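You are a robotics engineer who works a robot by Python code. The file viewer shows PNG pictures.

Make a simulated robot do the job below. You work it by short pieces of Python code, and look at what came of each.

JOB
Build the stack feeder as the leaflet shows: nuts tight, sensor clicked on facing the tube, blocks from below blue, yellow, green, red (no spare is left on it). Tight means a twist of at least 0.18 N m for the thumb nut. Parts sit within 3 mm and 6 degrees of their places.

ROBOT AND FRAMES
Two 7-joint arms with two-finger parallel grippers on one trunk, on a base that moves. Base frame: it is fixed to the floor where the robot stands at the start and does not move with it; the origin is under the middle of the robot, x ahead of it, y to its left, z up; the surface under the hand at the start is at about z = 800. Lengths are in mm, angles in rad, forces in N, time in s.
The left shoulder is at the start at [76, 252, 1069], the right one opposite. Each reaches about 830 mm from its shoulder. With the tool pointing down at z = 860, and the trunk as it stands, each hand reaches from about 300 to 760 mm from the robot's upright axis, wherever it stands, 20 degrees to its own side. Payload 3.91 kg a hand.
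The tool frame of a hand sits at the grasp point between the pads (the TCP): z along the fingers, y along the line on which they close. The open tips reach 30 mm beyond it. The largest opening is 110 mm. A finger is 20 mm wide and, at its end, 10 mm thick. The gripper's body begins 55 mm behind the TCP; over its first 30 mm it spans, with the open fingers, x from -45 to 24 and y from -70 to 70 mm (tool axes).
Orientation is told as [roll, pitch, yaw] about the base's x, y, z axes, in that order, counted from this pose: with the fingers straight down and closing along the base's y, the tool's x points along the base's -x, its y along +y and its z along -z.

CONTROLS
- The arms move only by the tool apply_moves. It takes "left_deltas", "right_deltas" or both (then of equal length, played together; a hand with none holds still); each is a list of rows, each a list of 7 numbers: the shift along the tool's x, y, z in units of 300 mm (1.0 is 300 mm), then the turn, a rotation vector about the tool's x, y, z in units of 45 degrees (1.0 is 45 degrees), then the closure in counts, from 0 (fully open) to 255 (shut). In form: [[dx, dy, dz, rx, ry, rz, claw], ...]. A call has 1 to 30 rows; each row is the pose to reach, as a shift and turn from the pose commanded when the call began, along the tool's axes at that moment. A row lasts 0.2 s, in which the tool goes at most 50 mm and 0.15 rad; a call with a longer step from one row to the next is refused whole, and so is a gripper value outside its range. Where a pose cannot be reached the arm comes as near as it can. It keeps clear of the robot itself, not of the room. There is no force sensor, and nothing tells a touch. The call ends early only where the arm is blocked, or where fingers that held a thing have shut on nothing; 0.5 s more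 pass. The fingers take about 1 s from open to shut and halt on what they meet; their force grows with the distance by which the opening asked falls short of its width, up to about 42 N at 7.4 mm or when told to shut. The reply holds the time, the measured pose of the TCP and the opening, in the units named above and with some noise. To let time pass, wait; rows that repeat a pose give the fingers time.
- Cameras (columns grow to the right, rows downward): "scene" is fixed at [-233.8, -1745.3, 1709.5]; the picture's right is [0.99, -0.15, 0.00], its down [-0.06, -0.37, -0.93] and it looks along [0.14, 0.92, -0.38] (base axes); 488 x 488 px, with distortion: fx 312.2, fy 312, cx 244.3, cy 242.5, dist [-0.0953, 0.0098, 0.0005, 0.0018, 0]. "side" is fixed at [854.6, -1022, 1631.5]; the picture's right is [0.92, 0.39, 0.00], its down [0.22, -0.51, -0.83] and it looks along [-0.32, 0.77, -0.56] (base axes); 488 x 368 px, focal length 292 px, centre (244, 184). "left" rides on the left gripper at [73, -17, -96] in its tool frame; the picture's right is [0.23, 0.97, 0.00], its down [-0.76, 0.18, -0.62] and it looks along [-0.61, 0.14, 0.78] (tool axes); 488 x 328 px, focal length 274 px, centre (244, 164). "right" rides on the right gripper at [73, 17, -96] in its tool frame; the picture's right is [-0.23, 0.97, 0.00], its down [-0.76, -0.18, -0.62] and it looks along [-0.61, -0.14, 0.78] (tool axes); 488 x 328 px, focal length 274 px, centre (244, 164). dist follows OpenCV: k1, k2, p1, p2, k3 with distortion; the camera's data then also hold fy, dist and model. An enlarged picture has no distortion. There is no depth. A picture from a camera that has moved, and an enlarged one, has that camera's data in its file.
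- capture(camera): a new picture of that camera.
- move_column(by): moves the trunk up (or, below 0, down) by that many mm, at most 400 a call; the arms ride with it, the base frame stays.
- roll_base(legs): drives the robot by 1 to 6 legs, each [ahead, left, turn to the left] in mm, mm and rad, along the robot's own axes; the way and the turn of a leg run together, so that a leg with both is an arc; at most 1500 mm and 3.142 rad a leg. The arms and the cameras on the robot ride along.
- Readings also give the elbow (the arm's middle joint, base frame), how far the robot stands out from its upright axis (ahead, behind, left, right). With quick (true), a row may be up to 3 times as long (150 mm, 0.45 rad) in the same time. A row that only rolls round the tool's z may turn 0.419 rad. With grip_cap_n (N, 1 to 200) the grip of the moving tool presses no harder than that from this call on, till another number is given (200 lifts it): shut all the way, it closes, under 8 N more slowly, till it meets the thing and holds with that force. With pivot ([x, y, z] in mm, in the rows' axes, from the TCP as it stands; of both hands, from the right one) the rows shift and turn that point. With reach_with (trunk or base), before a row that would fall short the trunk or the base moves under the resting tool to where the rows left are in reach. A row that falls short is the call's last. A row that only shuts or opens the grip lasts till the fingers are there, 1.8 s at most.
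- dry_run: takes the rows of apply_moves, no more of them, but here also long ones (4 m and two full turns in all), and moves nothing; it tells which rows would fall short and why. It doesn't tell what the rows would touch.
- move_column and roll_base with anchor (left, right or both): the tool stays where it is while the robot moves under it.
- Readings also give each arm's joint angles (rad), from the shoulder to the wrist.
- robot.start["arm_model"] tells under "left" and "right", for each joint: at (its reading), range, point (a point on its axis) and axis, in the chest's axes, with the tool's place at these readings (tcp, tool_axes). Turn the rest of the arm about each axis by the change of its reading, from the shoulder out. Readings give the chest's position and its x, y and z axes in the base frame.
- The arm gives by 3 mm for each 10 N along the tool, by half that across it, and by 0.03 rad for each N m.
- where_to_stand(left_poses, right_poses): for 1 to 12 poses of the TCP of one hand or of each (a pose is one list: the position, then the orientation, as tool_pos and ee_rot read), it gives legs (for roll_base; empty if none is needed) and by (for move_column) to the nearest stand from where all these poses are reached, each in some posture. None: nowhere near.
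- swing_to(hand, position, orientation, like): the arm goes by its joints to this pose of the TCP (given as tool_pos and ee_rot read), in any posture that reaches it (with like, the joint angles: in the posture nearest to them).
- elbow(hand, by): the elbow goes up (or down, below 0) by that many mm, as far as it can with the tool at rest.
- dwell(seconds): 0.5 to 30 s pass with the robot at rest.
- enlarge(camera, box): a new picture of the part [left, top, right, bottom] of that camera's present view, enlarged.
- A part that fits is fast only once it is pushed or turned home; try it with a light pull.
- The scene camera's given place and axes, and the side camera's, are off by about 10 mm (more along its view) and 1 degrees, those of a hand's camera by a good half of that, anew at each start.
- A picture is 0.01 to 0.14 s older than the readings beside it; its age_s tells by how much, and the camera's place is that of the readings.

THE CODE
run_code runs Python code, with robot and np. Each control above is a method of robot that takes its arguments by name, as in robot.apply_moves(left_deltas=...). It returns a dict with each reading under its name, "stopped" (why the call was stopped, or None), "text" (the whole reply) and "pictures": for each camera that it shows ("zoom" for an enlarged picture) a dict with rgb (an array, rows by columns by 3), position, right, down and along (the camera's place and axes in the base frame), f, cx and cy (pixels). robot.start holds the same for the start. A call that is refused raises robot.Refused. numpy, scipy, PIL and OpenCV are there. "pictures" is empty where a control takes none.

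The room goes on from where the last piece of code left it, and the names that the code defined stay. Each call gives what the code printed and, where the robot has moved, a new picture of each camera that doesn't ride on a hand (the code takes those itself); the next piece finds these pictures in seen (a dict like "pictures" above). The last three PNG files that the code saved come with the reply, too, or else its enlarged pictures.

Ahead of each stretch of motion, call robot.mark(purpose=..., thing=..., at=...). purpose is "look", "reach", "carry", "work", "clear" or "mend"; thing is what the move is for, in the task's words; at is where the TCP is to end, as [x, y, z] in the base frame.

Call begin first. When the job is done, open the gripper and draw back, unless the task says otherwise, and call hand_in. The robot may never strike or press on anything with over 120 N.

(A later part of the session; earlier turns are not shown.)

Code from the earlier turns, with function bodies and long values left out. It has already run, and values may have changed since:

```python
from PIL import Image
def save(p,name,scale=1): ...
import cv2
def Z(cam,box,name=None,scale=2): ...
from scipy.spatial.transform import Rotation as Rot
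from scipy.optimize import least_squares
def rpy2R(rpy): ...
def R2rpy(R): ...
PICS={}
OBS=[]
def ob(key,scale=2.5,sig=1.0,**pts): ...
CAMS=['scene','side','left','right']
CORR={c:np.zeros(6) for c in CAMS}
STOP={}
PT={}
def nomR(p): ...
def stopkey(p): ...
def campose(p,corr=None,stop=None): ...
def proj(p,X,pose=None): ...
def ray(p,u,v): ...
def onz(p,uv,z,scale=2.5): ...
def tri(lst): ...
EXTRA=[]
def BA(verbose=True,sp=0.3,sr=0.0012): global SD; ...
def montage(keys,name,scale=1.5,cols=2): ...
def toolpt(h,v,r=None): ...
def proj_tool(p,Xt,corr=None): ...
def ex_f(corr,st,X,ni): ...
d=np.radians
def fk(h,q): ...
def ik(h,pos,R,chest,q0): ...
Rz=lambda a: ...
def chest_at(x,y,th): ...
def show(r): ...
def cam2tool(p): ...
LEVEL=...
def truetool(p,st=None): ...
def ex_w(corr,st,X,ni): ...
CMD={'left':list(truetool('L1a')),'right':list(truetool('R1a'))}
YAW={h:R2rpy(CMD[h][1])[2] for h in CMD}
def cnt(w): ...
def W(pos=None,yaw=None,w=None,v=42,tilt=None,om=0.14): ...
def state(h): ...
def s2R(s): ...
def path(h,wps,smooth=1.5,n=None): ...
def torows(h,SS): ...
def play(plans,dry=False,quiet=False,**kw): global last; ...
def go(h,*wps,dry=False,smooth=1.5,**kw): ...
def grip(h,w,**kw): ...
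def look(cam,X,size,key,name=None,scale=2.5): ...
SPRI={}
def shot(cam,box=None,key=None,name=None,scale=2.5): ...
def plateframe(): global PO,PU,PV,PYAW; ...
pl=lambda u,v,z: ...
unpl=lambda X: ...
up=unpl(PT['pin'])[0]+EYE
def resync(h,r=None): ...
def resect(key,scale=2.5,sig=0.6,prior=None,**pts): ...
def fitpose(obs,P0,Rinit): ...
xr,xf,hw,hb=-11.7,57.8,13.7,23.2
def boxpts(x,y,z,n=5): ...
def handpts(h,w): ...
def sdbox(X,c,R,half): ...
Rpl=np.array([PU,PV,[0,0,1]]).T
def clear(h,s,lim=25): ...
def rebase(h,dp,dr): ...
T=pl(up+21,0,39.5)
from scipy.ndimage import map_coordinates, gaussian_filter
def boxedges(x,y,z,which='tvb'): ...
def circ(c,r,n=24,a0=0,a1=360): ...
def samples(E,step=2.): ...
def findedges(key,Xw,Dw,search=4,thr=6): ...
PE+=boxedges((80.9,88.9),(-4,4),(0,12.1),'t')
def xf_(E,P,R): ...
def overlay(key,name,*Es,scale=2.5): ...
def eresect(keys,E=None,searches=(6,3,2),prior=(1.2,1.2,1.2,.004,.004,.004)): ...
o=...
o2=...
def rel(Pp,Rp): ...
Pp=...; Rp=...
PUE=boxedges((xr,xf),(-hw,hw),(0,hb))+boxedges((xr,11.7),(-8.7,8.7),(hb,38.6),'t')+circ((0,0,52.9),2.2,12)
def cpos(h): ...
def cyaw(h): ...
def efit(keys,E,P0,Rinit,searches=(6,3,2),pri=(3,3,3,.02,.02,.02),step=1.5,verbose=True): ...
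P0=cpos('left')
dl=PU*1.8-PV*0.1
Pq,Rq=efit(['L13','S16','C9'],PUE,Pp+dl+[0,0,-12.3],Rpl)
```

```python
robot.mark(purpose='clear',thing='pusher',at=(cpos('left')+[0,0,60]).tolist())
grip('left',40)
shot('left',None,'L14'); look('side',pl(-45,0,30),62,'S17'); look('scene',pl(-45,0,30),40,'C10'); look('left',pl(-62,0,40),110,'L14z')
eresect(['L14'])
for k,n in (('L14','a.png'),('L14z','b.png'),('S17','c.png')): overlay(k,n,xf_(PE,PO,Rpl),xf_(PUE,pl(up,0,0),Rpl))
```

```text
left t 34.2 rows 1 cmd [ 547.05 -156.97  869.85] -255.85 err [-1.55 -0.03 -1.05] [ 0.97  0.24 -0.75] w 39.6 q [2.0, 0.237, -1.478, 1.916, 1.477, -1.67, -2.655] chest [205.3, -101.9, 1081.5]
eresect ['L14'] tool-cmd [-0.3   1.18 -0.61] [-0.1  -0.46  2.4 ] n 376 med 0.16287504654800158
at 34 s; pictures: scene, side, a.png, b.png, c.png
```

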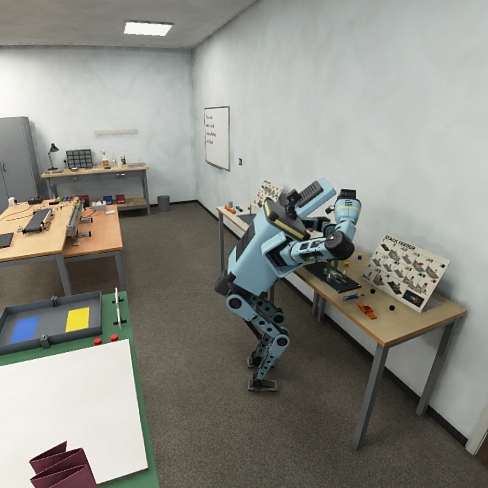

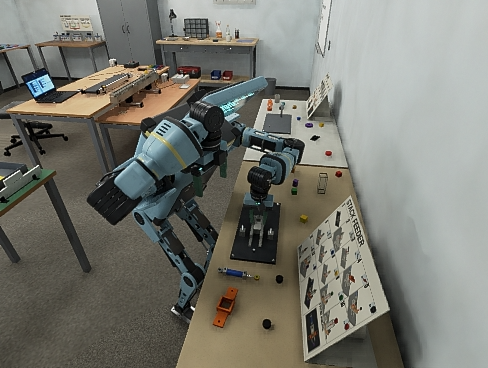

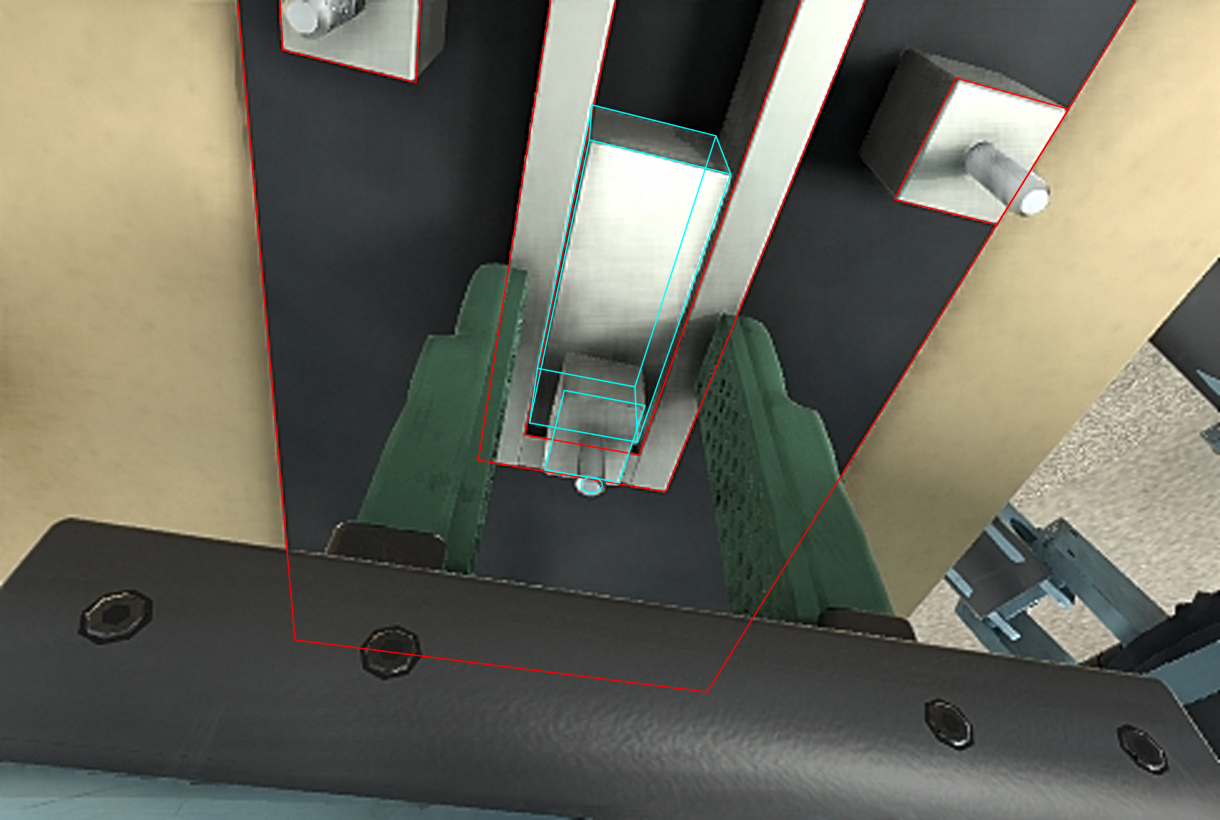

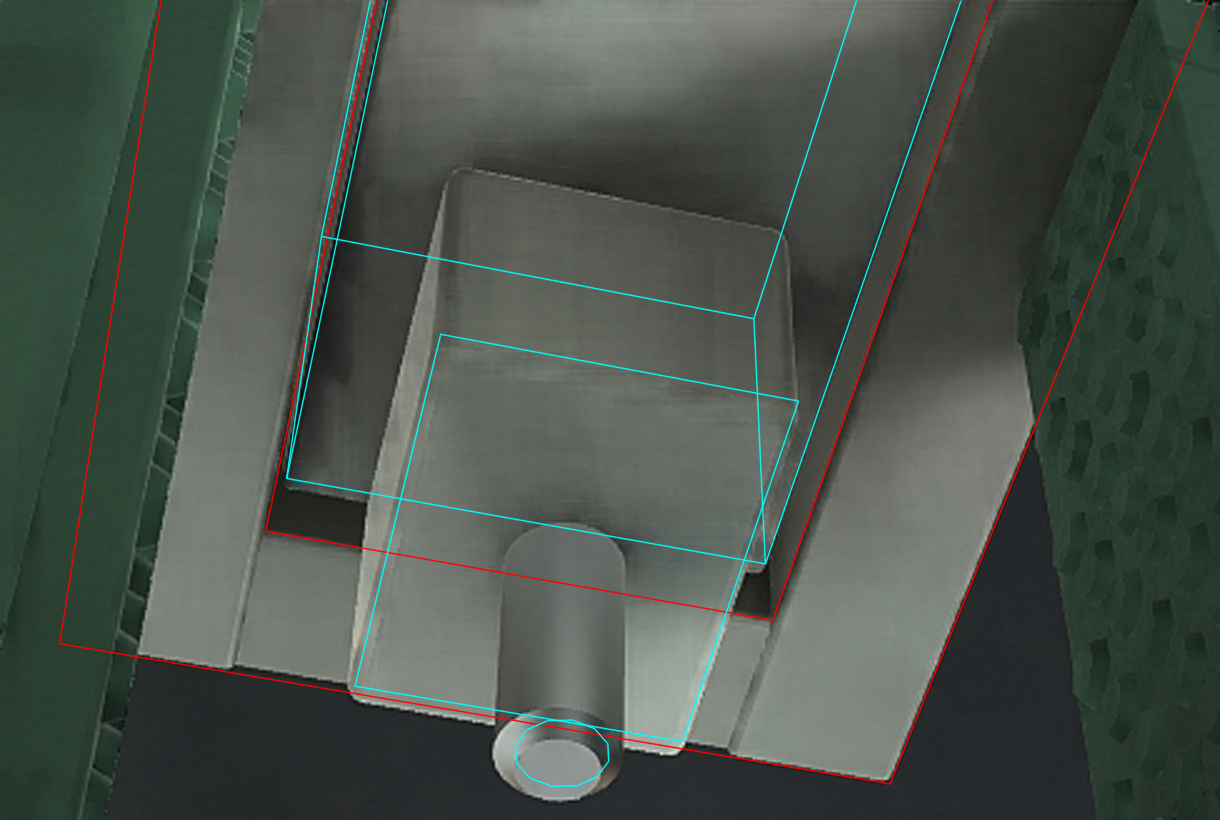

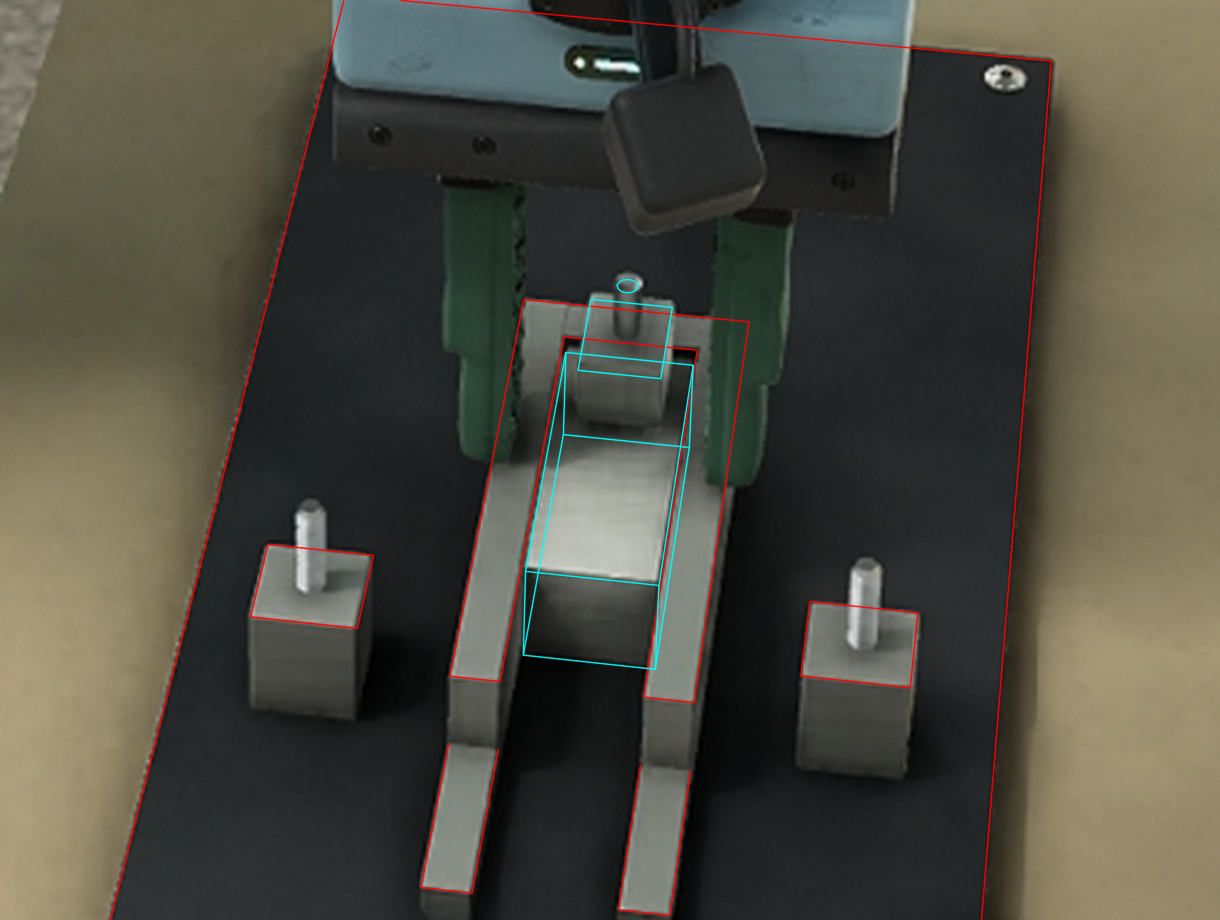

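```python
rebase('left',[-0.3,1.1,-0.6],[0,0,1.5])
ca=PT['eye_g']-PT['eye_s']; ca[2]=0; ca/=np.linalg.norm(ca); cyl_az=np.degrees(np.arctan2(ca[1],ca[0]))
GC=PT['eye_s']+ca*56; GC[2]=833.2
TUBE=np.mean([PT[n] for n in('t_mm','t_mp','t_pp','t_pm')],0)
def sqyaw(pre):
    a,b,c,e=[PT[pre+n] for n in('_mm','_mp','_pp','_pm')]; u=(e-a)+(c-b); v=(b-a)+(c-e)
    return np.degrees(np.arctan2(u[1]-v[0],u[0]+v[1]))
print(GC,cyl_az,TUBE,sqyaw('t'))
pL=path('left',[W(cpos('left')+[0,0,55],v=25),W([640,20,1010],-210),W(TUBE+[0,0,85],sqyaw('t')-180,56,tilt=[0,0])])
pR=path('right',[W(GC+[0,0,55],cyl_az,40,tilt=[0,0],v=36),W(GC,v=16)],n=len(pL))
r=play({'left':pL,'right':pR},dry=True)
if 'every row' in r['text']:
    robot.mark(purpose='reach',thing='cylinder',at=GC.tolist())
    play({'left':pL,'right':pR})
    shot('right',None,'R3','a.png'); look('side',GC-[0,0,20],70,'S18','b.png'); shot('left',None,'L15','c.png')
```

```text
[ 558.16 -404.16  833.2 ] 9.486537651658272 [734.77 221.99 899.94] 18.920767205556274
16 rows; dry: every row is in reach
left t 37.9 rows 16 cmd [734.77 221.99 984.94] -161.08 err [-0.07 -0.39 -0.64] [-0.62 -1.27 -2.64] w 54.7 q [2.264, 1.044, -1.45, 1.581, 1.644, -1.808, -2.122] chest [205.3, -101.9, 1081.1]
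right t 37.9 rows 16 cmd [ 558.16 -404.16  833.2 ] 9.49 err [-0.06 -2.64  0.2 ] [-5.76 -1.97 -2.57] w 41.4 q [2.1, 0.972, -1.686, 2.075, -1.653, 1.463, -2.339] chest [205.3, -101.9, 1081.1]
at 38 s; pictures: scene, side, a.png, b.png, c.png
```

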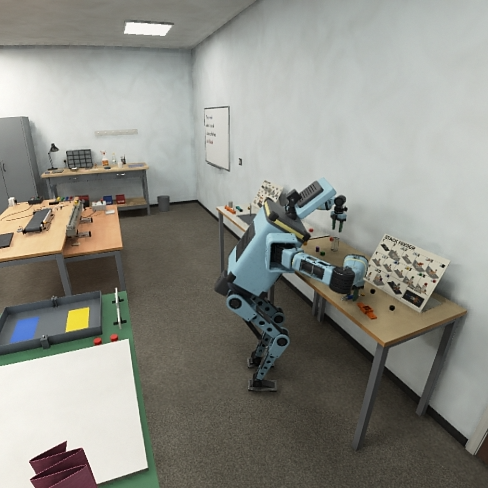

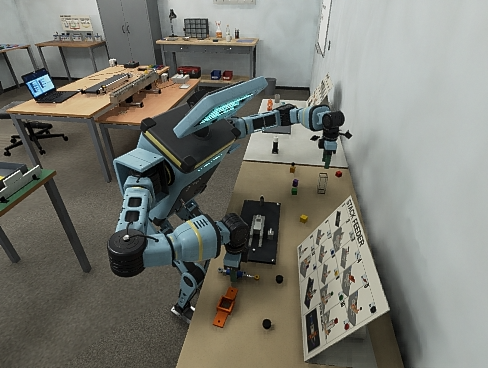

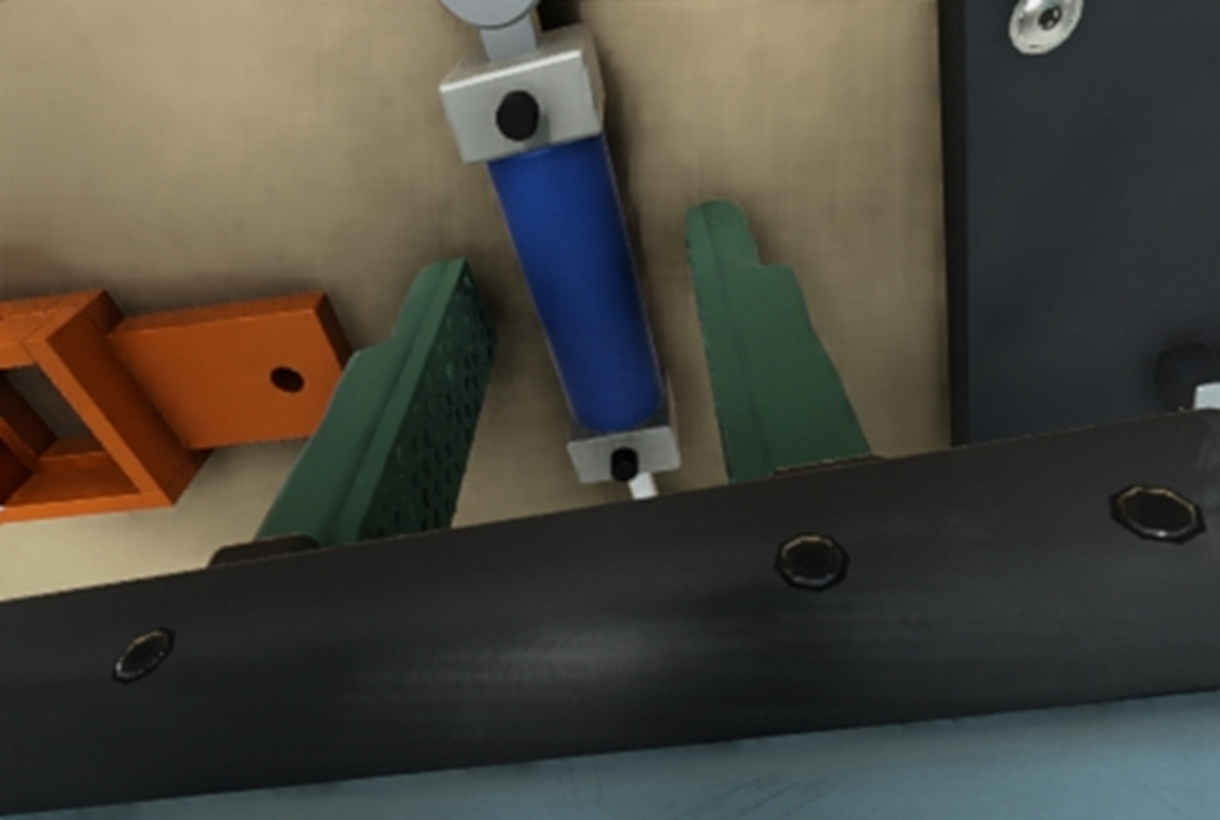

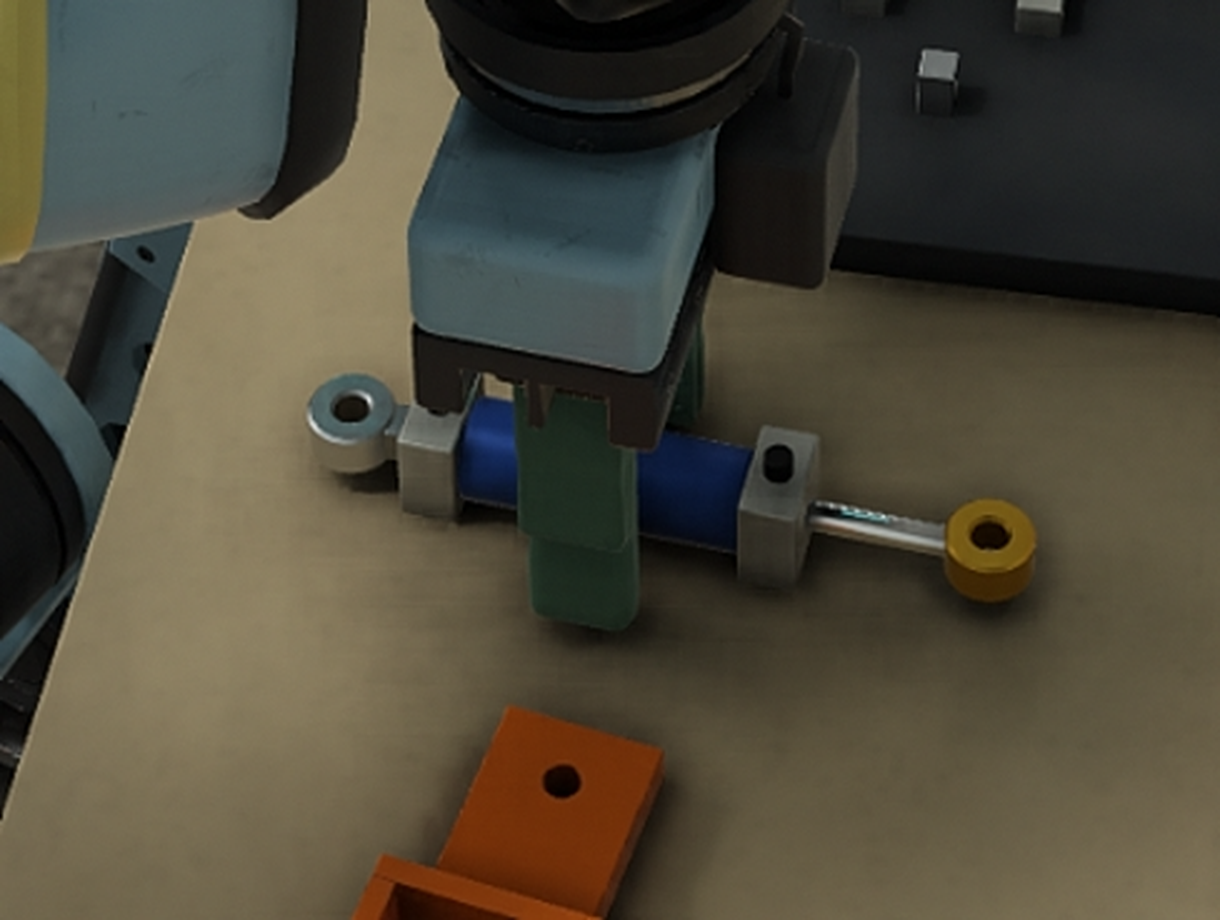

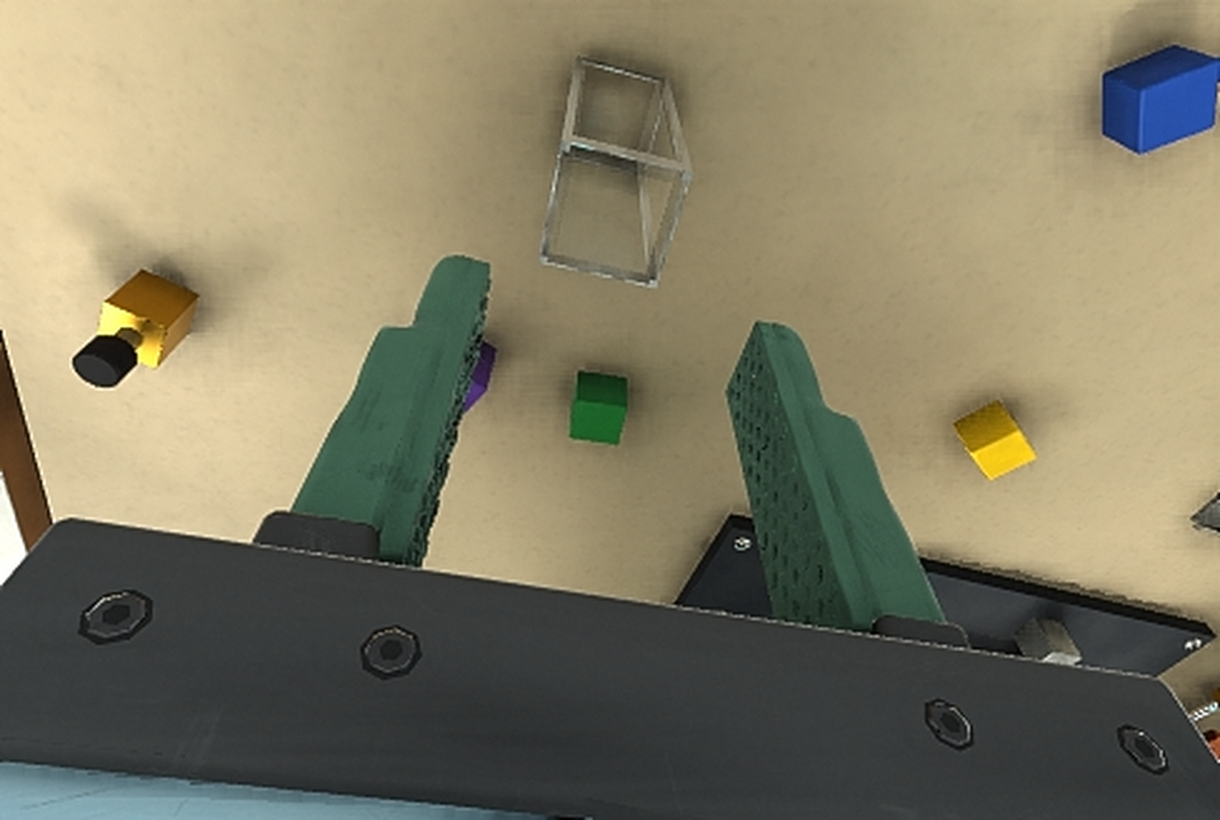

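```python
def BA(verbose=False):
    from collections import defaultdict
    by=defaultdict(list)
    for o in OBS: by[o[1]].append(o)
    names=[n for n in by if len({stopkey(PICS[o[0]]) for o in by[n]})>=2]
    ni={n:i for i,n in enumerate(names)}
    X0=np.array([PT[n] if n in PT else tri([ray(o[0],o[2],o[3]) for o in by[n]]) for n in names])
    obs=[o for o in OBS if o[1] in ni]; keys=sorted({o[0] for o in obs})
    stops=sorted({stopkey(PICS[k]) for k in keys if PICS[k]['cam'] in('left','right')})
    grp={k:(np.array([ni[o[1]] for o in obs if o[0]==k]),np.array([o[2:4] for o in obs if o[0]==k]),np.array([o[4] for o in obs if o[0]==k])) for k in keys}
    pri={'scene':[8,8,15,.012,.012,.012],'side':[8,8,15,.012,.012,.012],'left':[4,4,6,.007,.007,.007],'right':[4,4,6,.007,.007,.007]}
    spr={s:np.array([1.2,1.2,1.,.004,.004,.004] if s in SPRI else [1.2,1.2,1.,.0015,.0015,.0015]) for s in stops}; ns=len(stops)
    def unpack(x): return {c:x[6*i:6*i+6] for i,c in enumerate(CAMS)},{s:x[24+6*i:30+6*i] for i,s in enumerate(stops)},x[24+6*ns:].reshape(-1,3)
    def res(x):
        corr,st,X=unpack(x); r=[]
        for k in keys:
            idx,uv,sg=grp[k]; r.append(((proj(PICS[k],X[idx],campose(PICS[k],corr,st))-uv)/(0.6*sg[:,None])).ravel())
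        for c in CAMS: r.append(corr[c]/pri[c])
        for s in stops: r.append(st[s]/spr[s])
        for L in LEVEL:
            z=np.array([X[ni[n],2] for n in L if n in ni])
            if len(z)>1: r.append((z-z.mean())/0.15)
        for f in EXTRA: r.append(np.atleast_1d(f(corr,st,X,ni)))
        return np.concatenate(r)
    x0=np.concatenate([CORR[c] for c in CAMS]+[STOP.get(s,np.zeros(6)) for s in stops]+[X0.ravel()])
    xs=np.concatenate([[1,1,1,.003,.003,.003]]*(4+ns)+[np.ones(X0.size)])
    sol=least_squares(res,x0,x_scale=xs,loss='soft_l1',f_scale=2.5,max_nfev=12)
    corr,st,X=unpack(sol.x); CORR.update(corr); STOP.update(st)
    for n in names: PT[n]=X[ni[n]].copy()
    print('cost',2*sol.cost,'dof',len(sol.fun)-len(x0))
    for c in CAMS: print(c,corr[c][:3],np.degrees(corr[c][3:]))
    for o in obs:
        e=proj(o[0],PT[o[1]])-o[2:4]
        if np.linalg.norm(e)>1.6*o[4]: print('  big',o[0],o[1],e)
ob('R3',cs_mm=(440,89),cs_mp=(582,47),cs_pp=(602,132),cs_pm=(464,163),cg_mm=(569,447),cg_mp=(671,425),cg_pp=(680,466),cg_pm=(582,483),s_nR=(1048,17),bh1=(287,379),bs_mp=(46,339),bs_pp=(173,504),bi_mp=(38,364),bi_pp=(141,491),port_s=(517,121),port_g=(624,468))
ob('R1a',cs_mm=(637,201),cs_mp=(725,142),cs_pp=(757,193),cs_pm=(667,251),cg_mm=(811,485),cg_mp=(896,436),cg_pp=(921,481),cg_pm=(836,528))
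ob('S2',cs_mm=(277,141),cs_mp=(297,83),cs_pp=(337,88),cs_pm=(317,148),cg_mm=(515,188),cg_mp=(533,129),cg_pp=(575,135),cg_pm=(560,194))
ob('S18',cg_mm=(738,510),cg_mp=(762,426),cg_pp=(820,433),cg_pm=(799,518),eye_s=(350,407),eye_g=(990,535),bh1=(562,781))
ob('L15',t_pp=(562,147),t_pm=(693,175),t_mm=(656,288),t_mp=(540,262),g_pp=(573,403),g_pm=(627,409),g_mm=(620,445),g_mp=(570,437),s_fL=(742,543),s_fR=(1192,644),y_pp=(970,450),y_pm=(1018,429),y_mm=(1036,458),y_mp=(991,479),b_mp=(1139,92),b_pp=(1209,54))
LEVEL.append(['cs_mm','cs_mp','cs_pp','cs_pm','cg_mm','cg_mp','cg_pp','cg_pm'])
BA(); plateframe(); Rpl=np.array([PU,PV,[0,0,1]]).T; print(PO,PYAW,'table',PT['nRb'][2])
for k in ('R3','L15'):
    P,R=truetool(k); print(k,P-PICS[k]['cmd'][0],STOP[stopkey(PICS[k])][3:]*1000)
ca=PT['eye_g']-PT['eye_s']; ca[2]=0; EYE=np.linalg.norm(ca); ca/=EYE; cyl_az=np.degrees(np.arctan2(ca[1],ca[0])); print(EYE,cyl_az,PT['eye_s'])
CY={n:Rz(d(cyl_az)).T@(PT[n]-PT['eye_s']) for n in ['eye_s','eye_g','port_s','port_g']+LEVEL[-1]}
for n in CY: print(n,CY[n])
P,R=truetool('R3'); print('tool in cyl frame',Rz(d(cyl_az)).T@(P-PT['eye_s']))
print(unpl(PT['pin']),unpl(PT['post']))
```

```text
cost 979.447952964794 dof 507
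scene [ 2.61 -4.89 22.55] [-0.15  0.3  -0.07]
side [-0.96 -7.53  8.2 ] [ 0.07 -0.2  -0.2 ]
left [-1.78 -3.51 -1.34] [-0.07  0.24 -0.24]
right [6.2  6.32 9.11] [ 0.13 -0.57 -0.14]
  big L0b rd_mm [-0.38  2.01]
  big S6 y_mm [ 0.94 -1.48]
  big L15 g_pp [ 1.23 -1.16]
  big L15 y_pp [18.63 -8.8 ]
  big L15 y_pm [ 6.56 10.71]
  big L15 y_mm [-19.11   8.22]
  big L15 y_mp [ -8.5  -10.84]
  big L15 b_pp [1.93 1.39]
[ 559.4  -204.72  810.81] 14.431072026926866 table 800.1396672395205
R3 [ 0.2  -0.41  0.98] [-2.69 -1.23  0.31]
L15 [-0.24 -0.16  1.05] [-1.43 -4.58 -4.57]
131.88848491231042 9.460520627106733 [ 502.74 -413.43  814.75]
eye_s [0. 0. 0.]
eye_g [131.89  -0.    -0.02]
port_s [19.34  0.06 10.99]
port_g [88.92 -0.   10.62]
cs_mm [ 13.88 -10.51   6.05]
cs_mp [13.33 10.76  6.06]
cs_pp [24.98 11.    6.1 ]
cs_pm [ 24.95 -10.76   6.07]
cg_mm [ 83.51 -10.62   6.11]
cg_mp [83.17 10.71  6.03]
cg_pp [94.87 10.92  6.13]
cg_pm [ 95.28 -10.34   6.12]
tool in cyl frame [56.32 -0.4  19.43]
[-204.08   -0.26   53.9 ] [-204.06   -0.28   40.93]
at 38 s; pictures: none, as the robot has not moved
```

```python
ob('L15',y_pp=(1018,429),y_pm=(1036,458),y_mm=(991,479),y_mp=(970,450))
OBS[:]=[o for o in OBS if not(o[0]=='L15' and o[1]=='b_pp')]
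BA(); plateframe(); Rpl=np.array([PU,PV,[0,0,1]]).T; print(PO,PYAW,'table',PT['nRb'][2]); print(unpl(PT['pin']),unpl(PT['post']),unpl(PT['peg']),unpl(PT['stud_n']),unpl(PT['stud_f']))
for k in ('R3','L15'):
    P,R=truetool(k); print(k,P-PICS[k]['cmd'][0],STOP[stopkey(PICS[k])][3:]*1000)
s=state('right'); s1=s.copy(); s1[:3]+=[0,0.4,-2]; s1[6]=32; s2=s1.copy(); s2[6]=0
play({'right':np.array([s1,s2])})
shot('right',None,'R4','a.png')
TC=pl(-204.05+56.3,-0.2,40.9+8.6+17.4)
robot.mark(purpose='carry',thing='cylinder',at=TC.tolist())
go('right',W(cpos('right')+[0,0,35],v=18))
shot('right',None,'R5','b.png'); look('side',cpos('right')-[0,0,20],70,'S19','c.png')
```

```text
cost 288.3992345434115 dof 505
scene [ 2.89 -4.86 22.52] [-0.14  0.29 -0.07]
side [-0.8  -7.61  8.2 ] [ 0.06 -0.21 -0.21]
left [-1.68 -3.57 -1.36] [-0.1   0.21 -0.26]
right [6.2  6.29 9.12] [ 0.12 -0.57 -0.14]
  big L0b rd_mm [-0.38  2.05]
  big S6 y_mm [ 0.8  -1.56]
  big L15 g_pp [ 1.33 -1.28]
[ 559.42 -204.75  810.91] 14.441628610429685 table 800.2578308773161
[-204.04   -0.27   53.92] [-204.01   -0.28   40.95] [84.9  -0.06 12.13] [ -0.08 -55.77  47.72] [ 0.08 55.38 47.67]
R3 [ 0.26 -0.42  1.05] [-2.7  -1.3   0.36]
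L15 [-0.21 -0.35  0.44] [-0.45 -0.9  -2.75]
right t 38.9 rows 2 cmd [ 558.16 -403.76  831.2 ] 9.49 err [ 0.04 -0.54  1.8 ] [0.   0.   0.43] w 19.0 q [2.094, 0.972, -1.684, 2.075, -1.655, 1.456, -2.339] chest [205.3, -101.9, 1081.1]
right t 40.0 rows 4 cmd [ 558.16 -403.76  866.2 ] 9.49 err [ 0.34 -2.54  1.2 ] [ 0.17 -0.99  0.43] w 19.0 q [2.149, 0.981, -1.637, 2.086, -1.585, 1.524, -2.344] chest [205.4, -101.9, 1081.1]
at 40 s; pictures: scene, side, a.png, b.png, c.png
```

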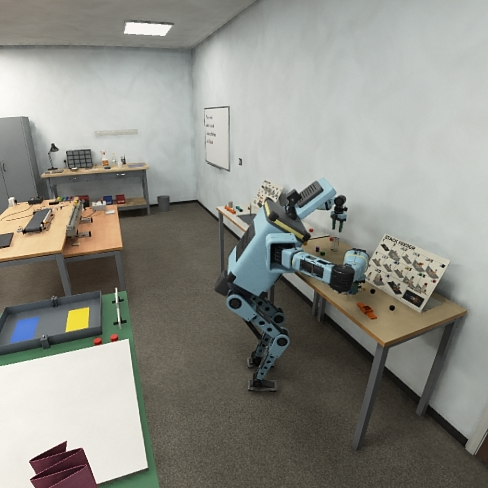

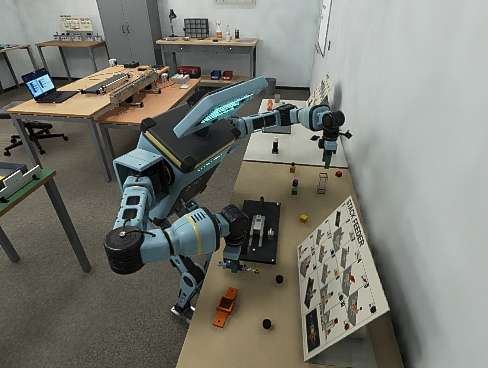

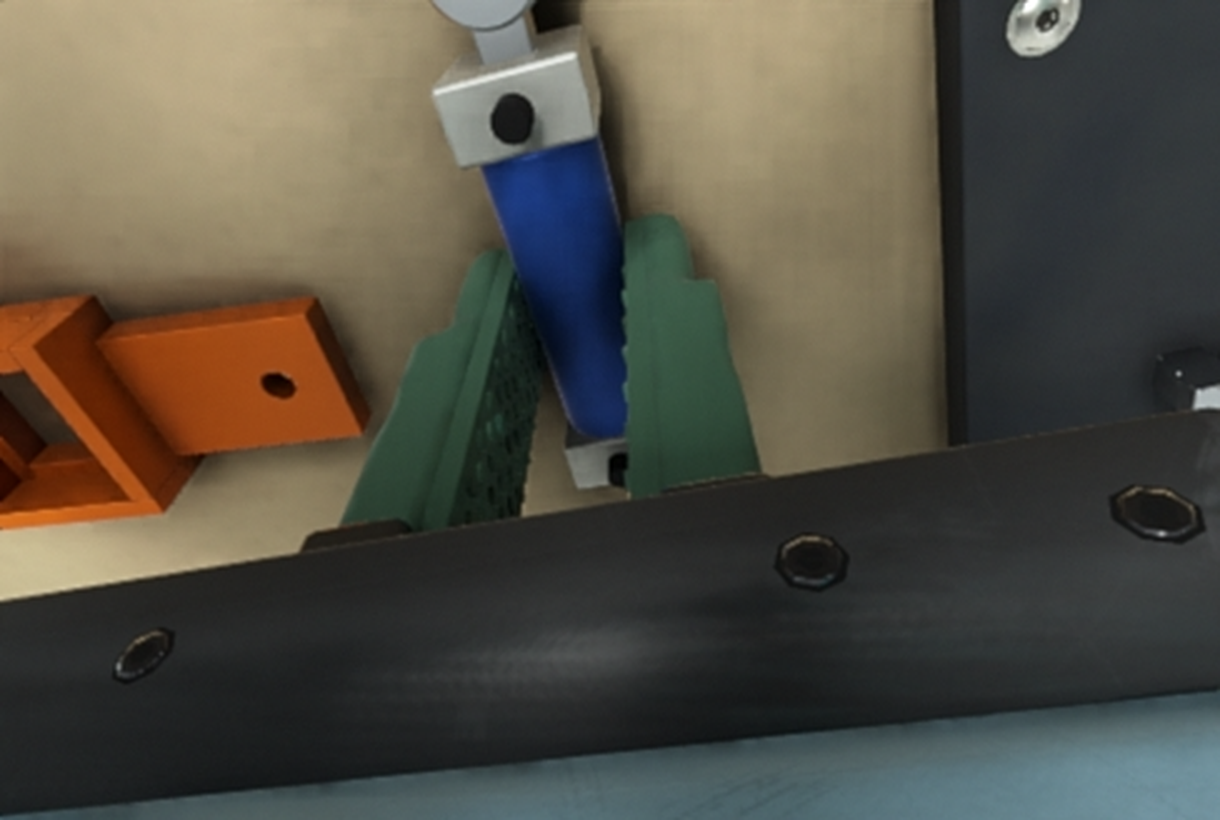

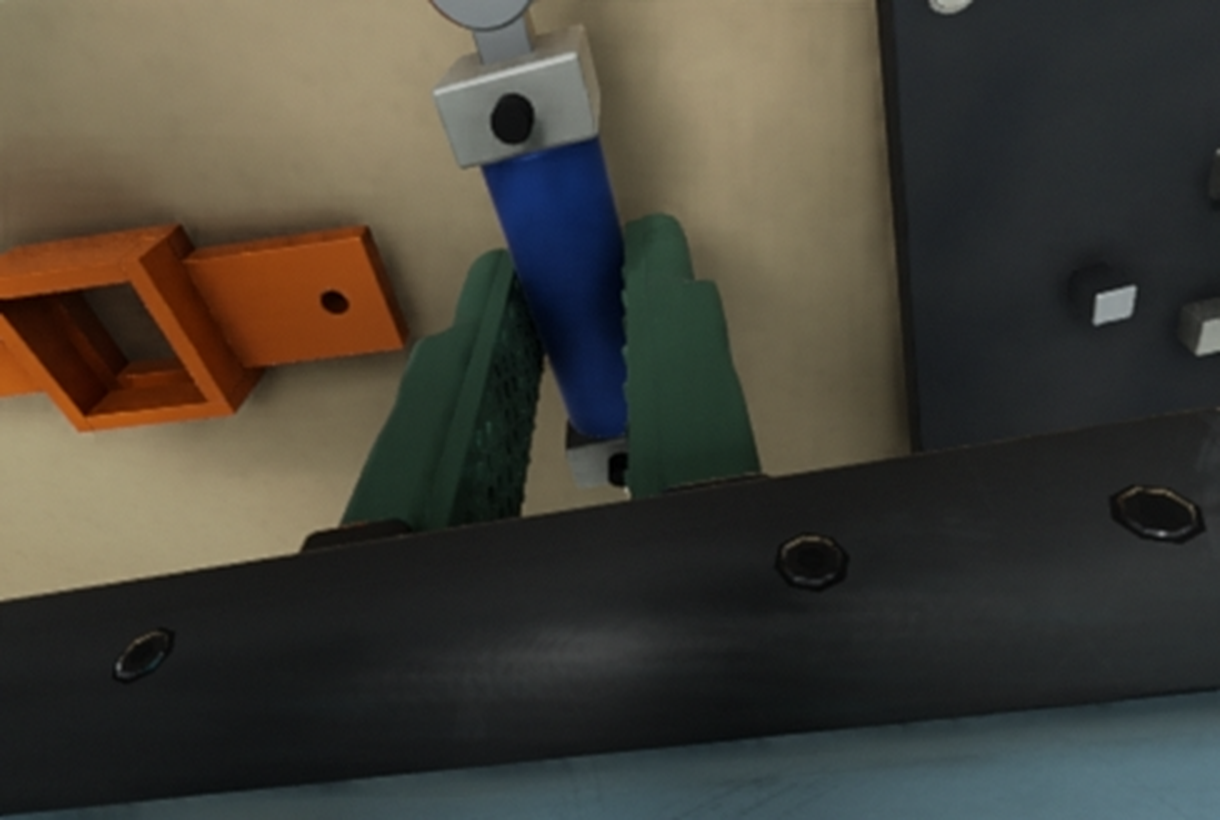

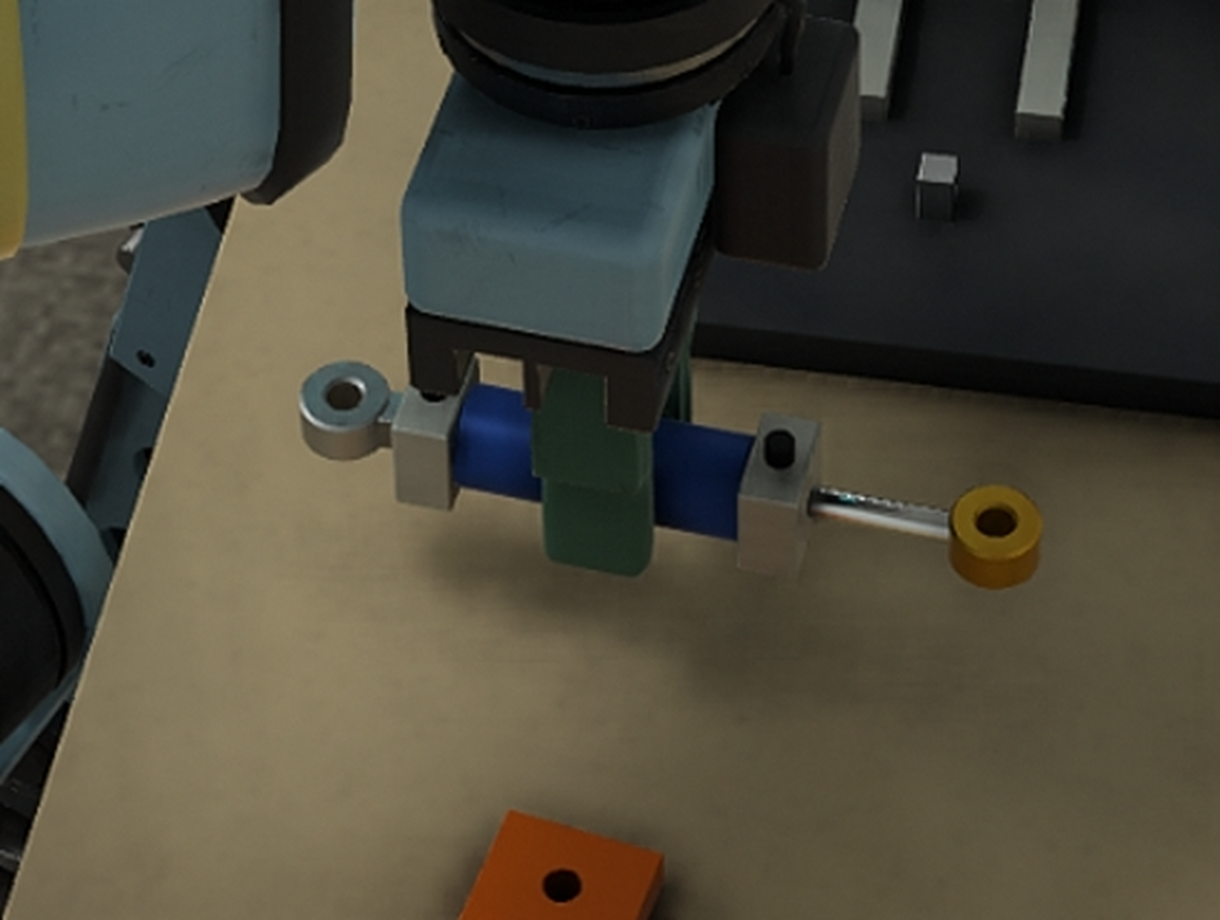

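```python
rebase('right',[0.2,-0.5,0.9],[-1.5,-1,0])
wp=[W([553,-350,915],-3),W(TC+[0,0,38],PYAW-90,tilt=[0,0],v=36),W(TC+[0,0,17.3],v=12)]
r=go('right',*wp,W(TC),dry=True)
if 'every row' in r['text']:
    go('right',*wp)
    shot('right',None,'R6','a.png'); look('side',pl(-140,0,55),62,'S20','b.png'); look('scene',pl(-140,0,55),36,'C11','c.png')
```

```text
15 rows; dry: every row is in reach
right t 43.2 rows 14 cmd [522.37 -61.72 895.11] -75.56 err [-0.77 -0.78  0.29] [0.68 5.34 3.75] w 19.0 q [2.257, -0.002, -1.637, 1.801, -1.454, 1.477, -0.173] chest [206.1, -101.9, 1079.9]
at 43 s; pictures: scene, side, a.png, b.png, c.png
```

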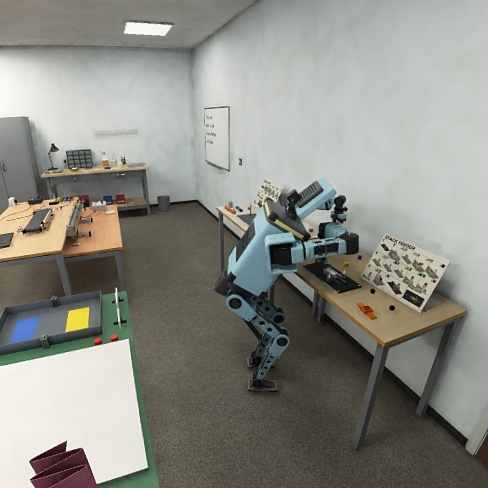

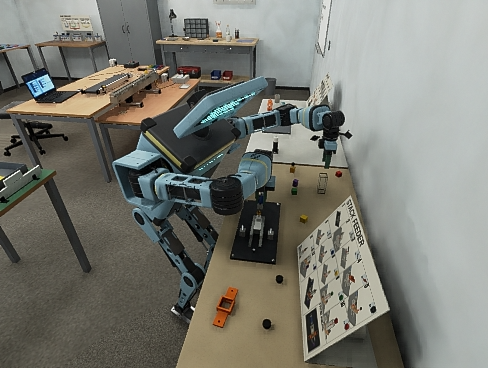

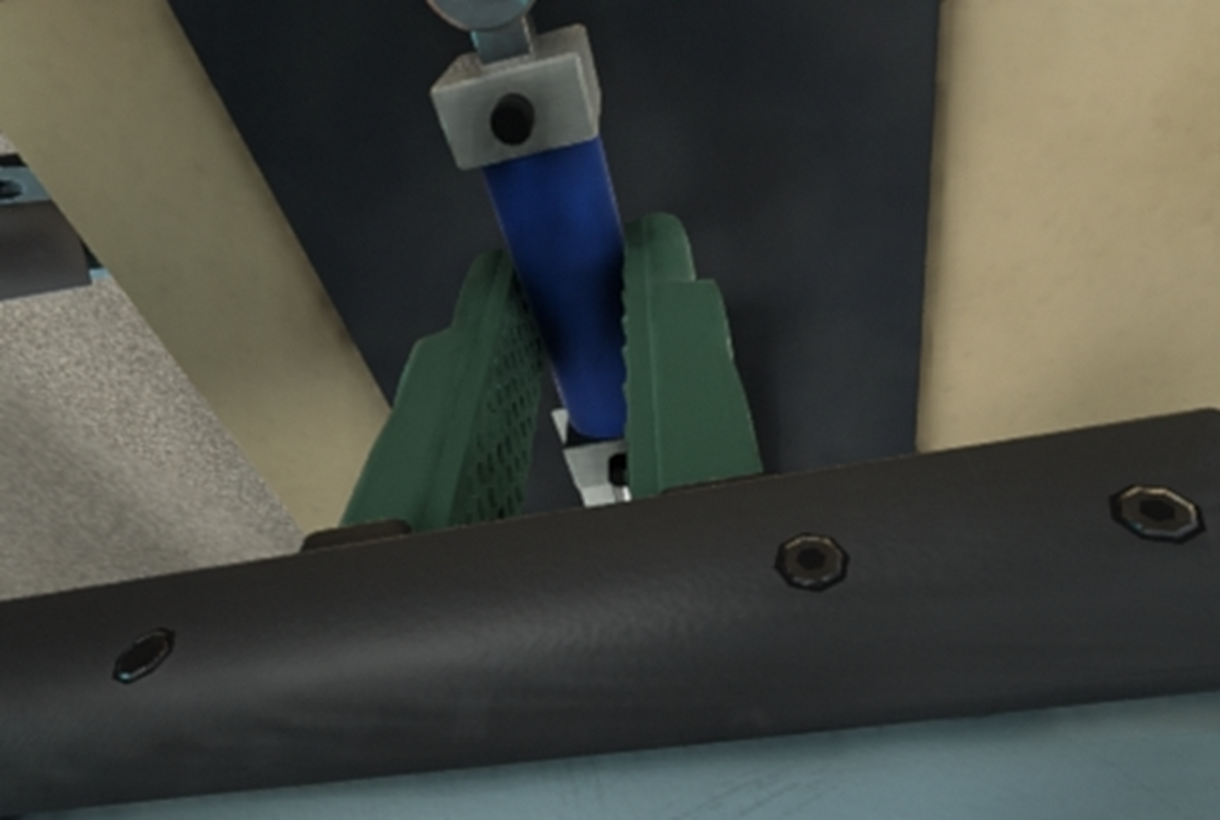

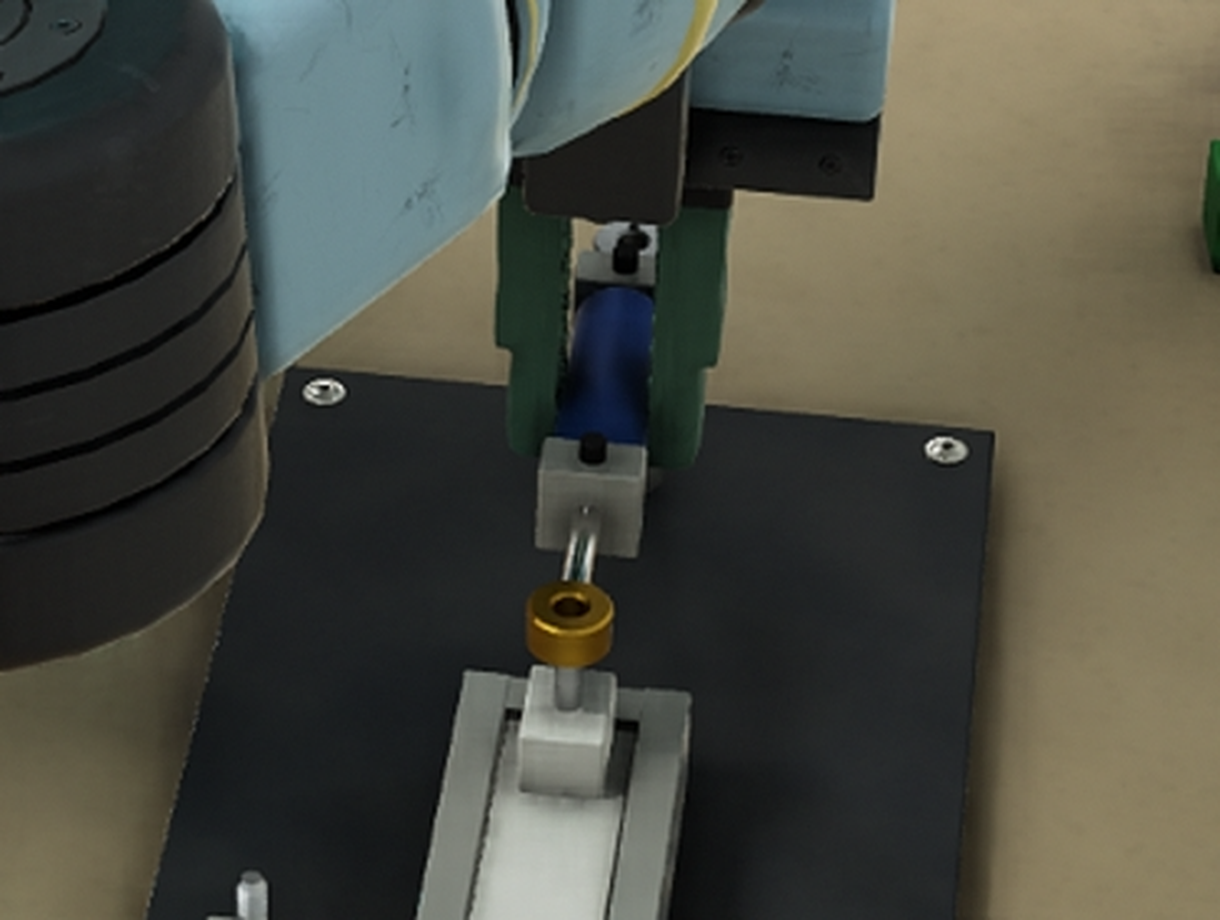

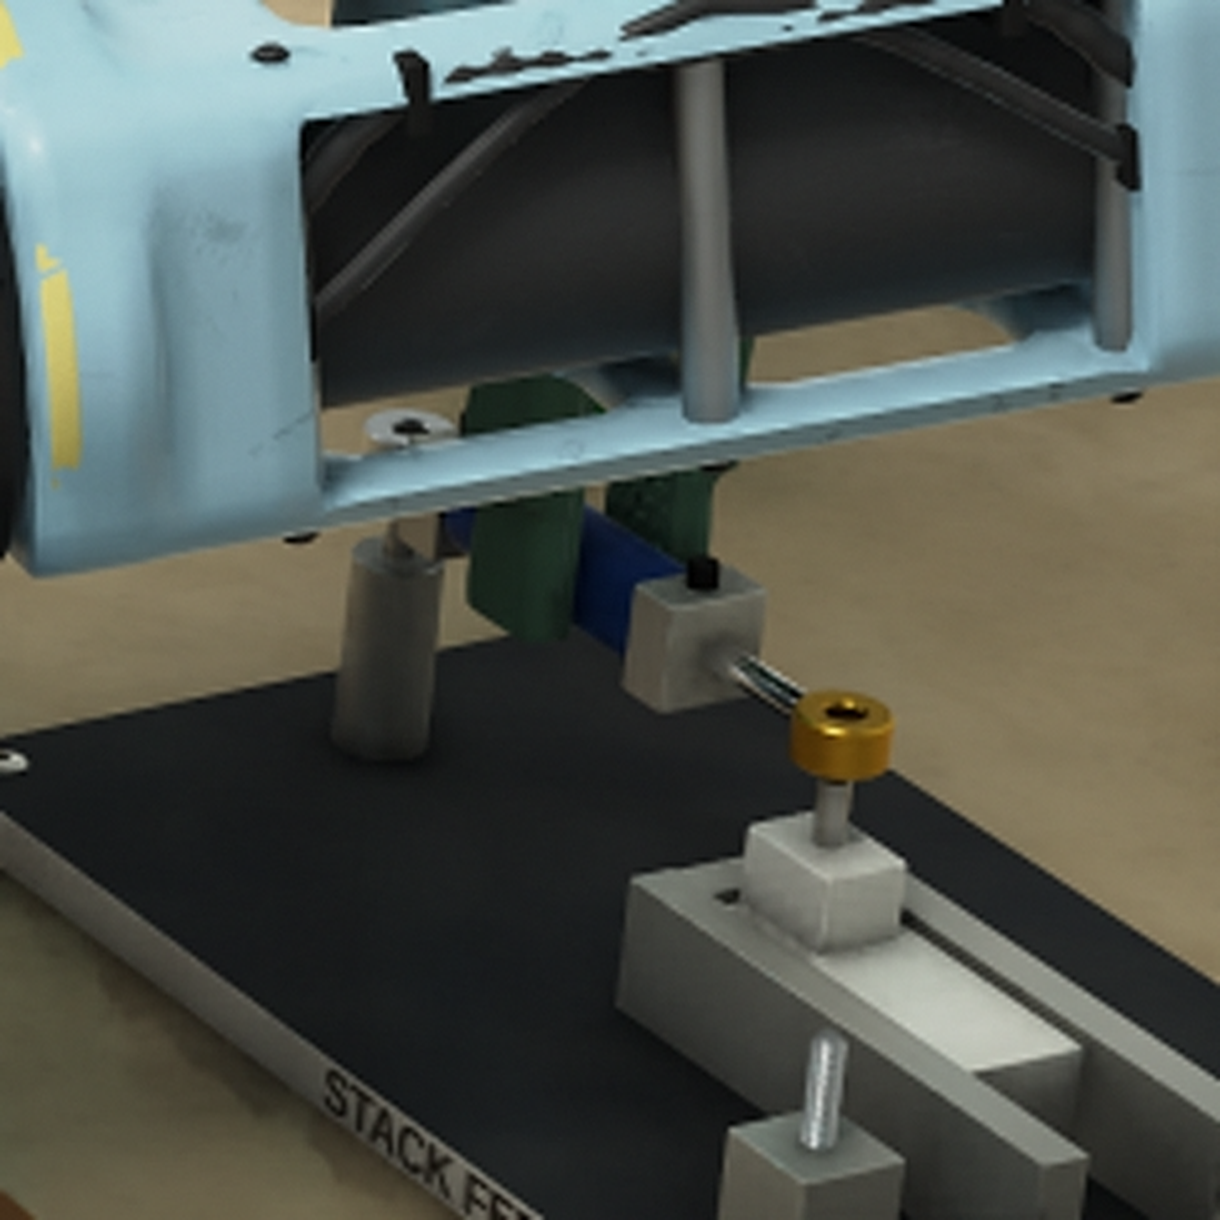

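```python
def T2(*a):
    X=tri([ray(k,uv[0]/2.5,uv[1]/2.5) for k,uv in a]); return unpl(X),[np.round(proj(k,X)*2.5-uv,1) for k,uv in a]
print('eye_g',T2(('S20',(570,606)),('C11',(845,711))))
print('eye_s',T2(('S20',(633,240)),('C11',(411,428))))
print('ppin base',T2(('S20',(567,705)),('C11',(832,843))))
print('ppin top',T2(('L14z',(558,768)),('S17',(628,281))), unpl(onz('L14z',(558,768),PO[2]+53.5)))
print('post',proj('C11',PT['post'])*2.5, proj('C11',pl(-204.03,-0.27,20))*2.5)
eresect(['R6'])
o=[('S20',CY['eye_g'],(570,606)),('C11',CY['eye_g'],(845,711)),('S20',CY['eye_s'],(633,240)),('C11',CY['eye_s'],(411,428)),
('C11',CY['cg_mm'],(636,585)),('C11',CY['cg_pm'],(669,607)),('C11',CY['cg_pp'],(767,589)),('S20',CY['cg_mm'],(546,436)),('S20',CY['cg_mp'],(647,445))]
o2=[('R6',CY['cs_mm'],(432,92)),('R6',CY['cs_mp'],(578,51)),('R6',CY['cs_pp'],(598,136)),('R6',CY['cs_pm'],(459,169)),('R6',CY['cg_mm'],(564,450))]
Pc,Rc=fitpose(o+o2,pl(-204,0,66),Rpl); rel(Pc,Rc); print(unpl(Pc+Rc@CY['eye_g']))
CE=circ((0,0,0),8.7)+circ((131.9,0,0),8.7)+circ((131.9,0,-9),8.7)+circ((0,0,0),3.6)+circ((131.9,0,0),3.6)+boxedges((13.5,25),(-10.7,10.7),(-14.6,6.1))+boxedges((83.4,95),(-10.7,10.7),(-14.6,6.1))
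PIN=circ((-204.03,-.27,40.9),8.7)+circ((-204.03,-.27,0),8.7)+circ((-204.03,-.27,40.9),3)+circ((-72.7,0,38.6),3)
for k,n in (('R6','a.png'),('S20','b.png'),('C11','c.png')): overlay(k,n,xf_(PE+PIN,PO,Rpl),xf_(CE,Pc,Rc))
```

```text
eye_g (array([-71.74,  -0.14,  67.64]), [array([-0.1, -0.9]), array([0.5, 1. ])])
eye_s (array([-203.8 ,   -0.33,   68.03]), [array([-0. , -0.7]), array([0.3, 0.8])])
ppin base (array([-71.26,   0.06,  41.24]), [array([-0.1, -0.8]), array([0.4, 0.8])])
ppin top (array([-71.56,   0.21,  54.84]), [array([1.9, 1.9]), array([0.4, 0.4])]) [-72.78   0.06  53.5 ]
post [397.94 556.51] [388.05 654.7 ]
eresect ['R6'] tool-cmd [-0.55  2.59 -0.47] [2.16 6.78 3.97] n 157 med 0.15141288578632564
fit rms 1.4003548102924912
  plate frame [-206.46   -0.32   66.49] rot deg [0.27 0.12 0.48]
[-74.58   0.77  66.19]
at 43 s; pictures: a.png, b.png, c.png
```

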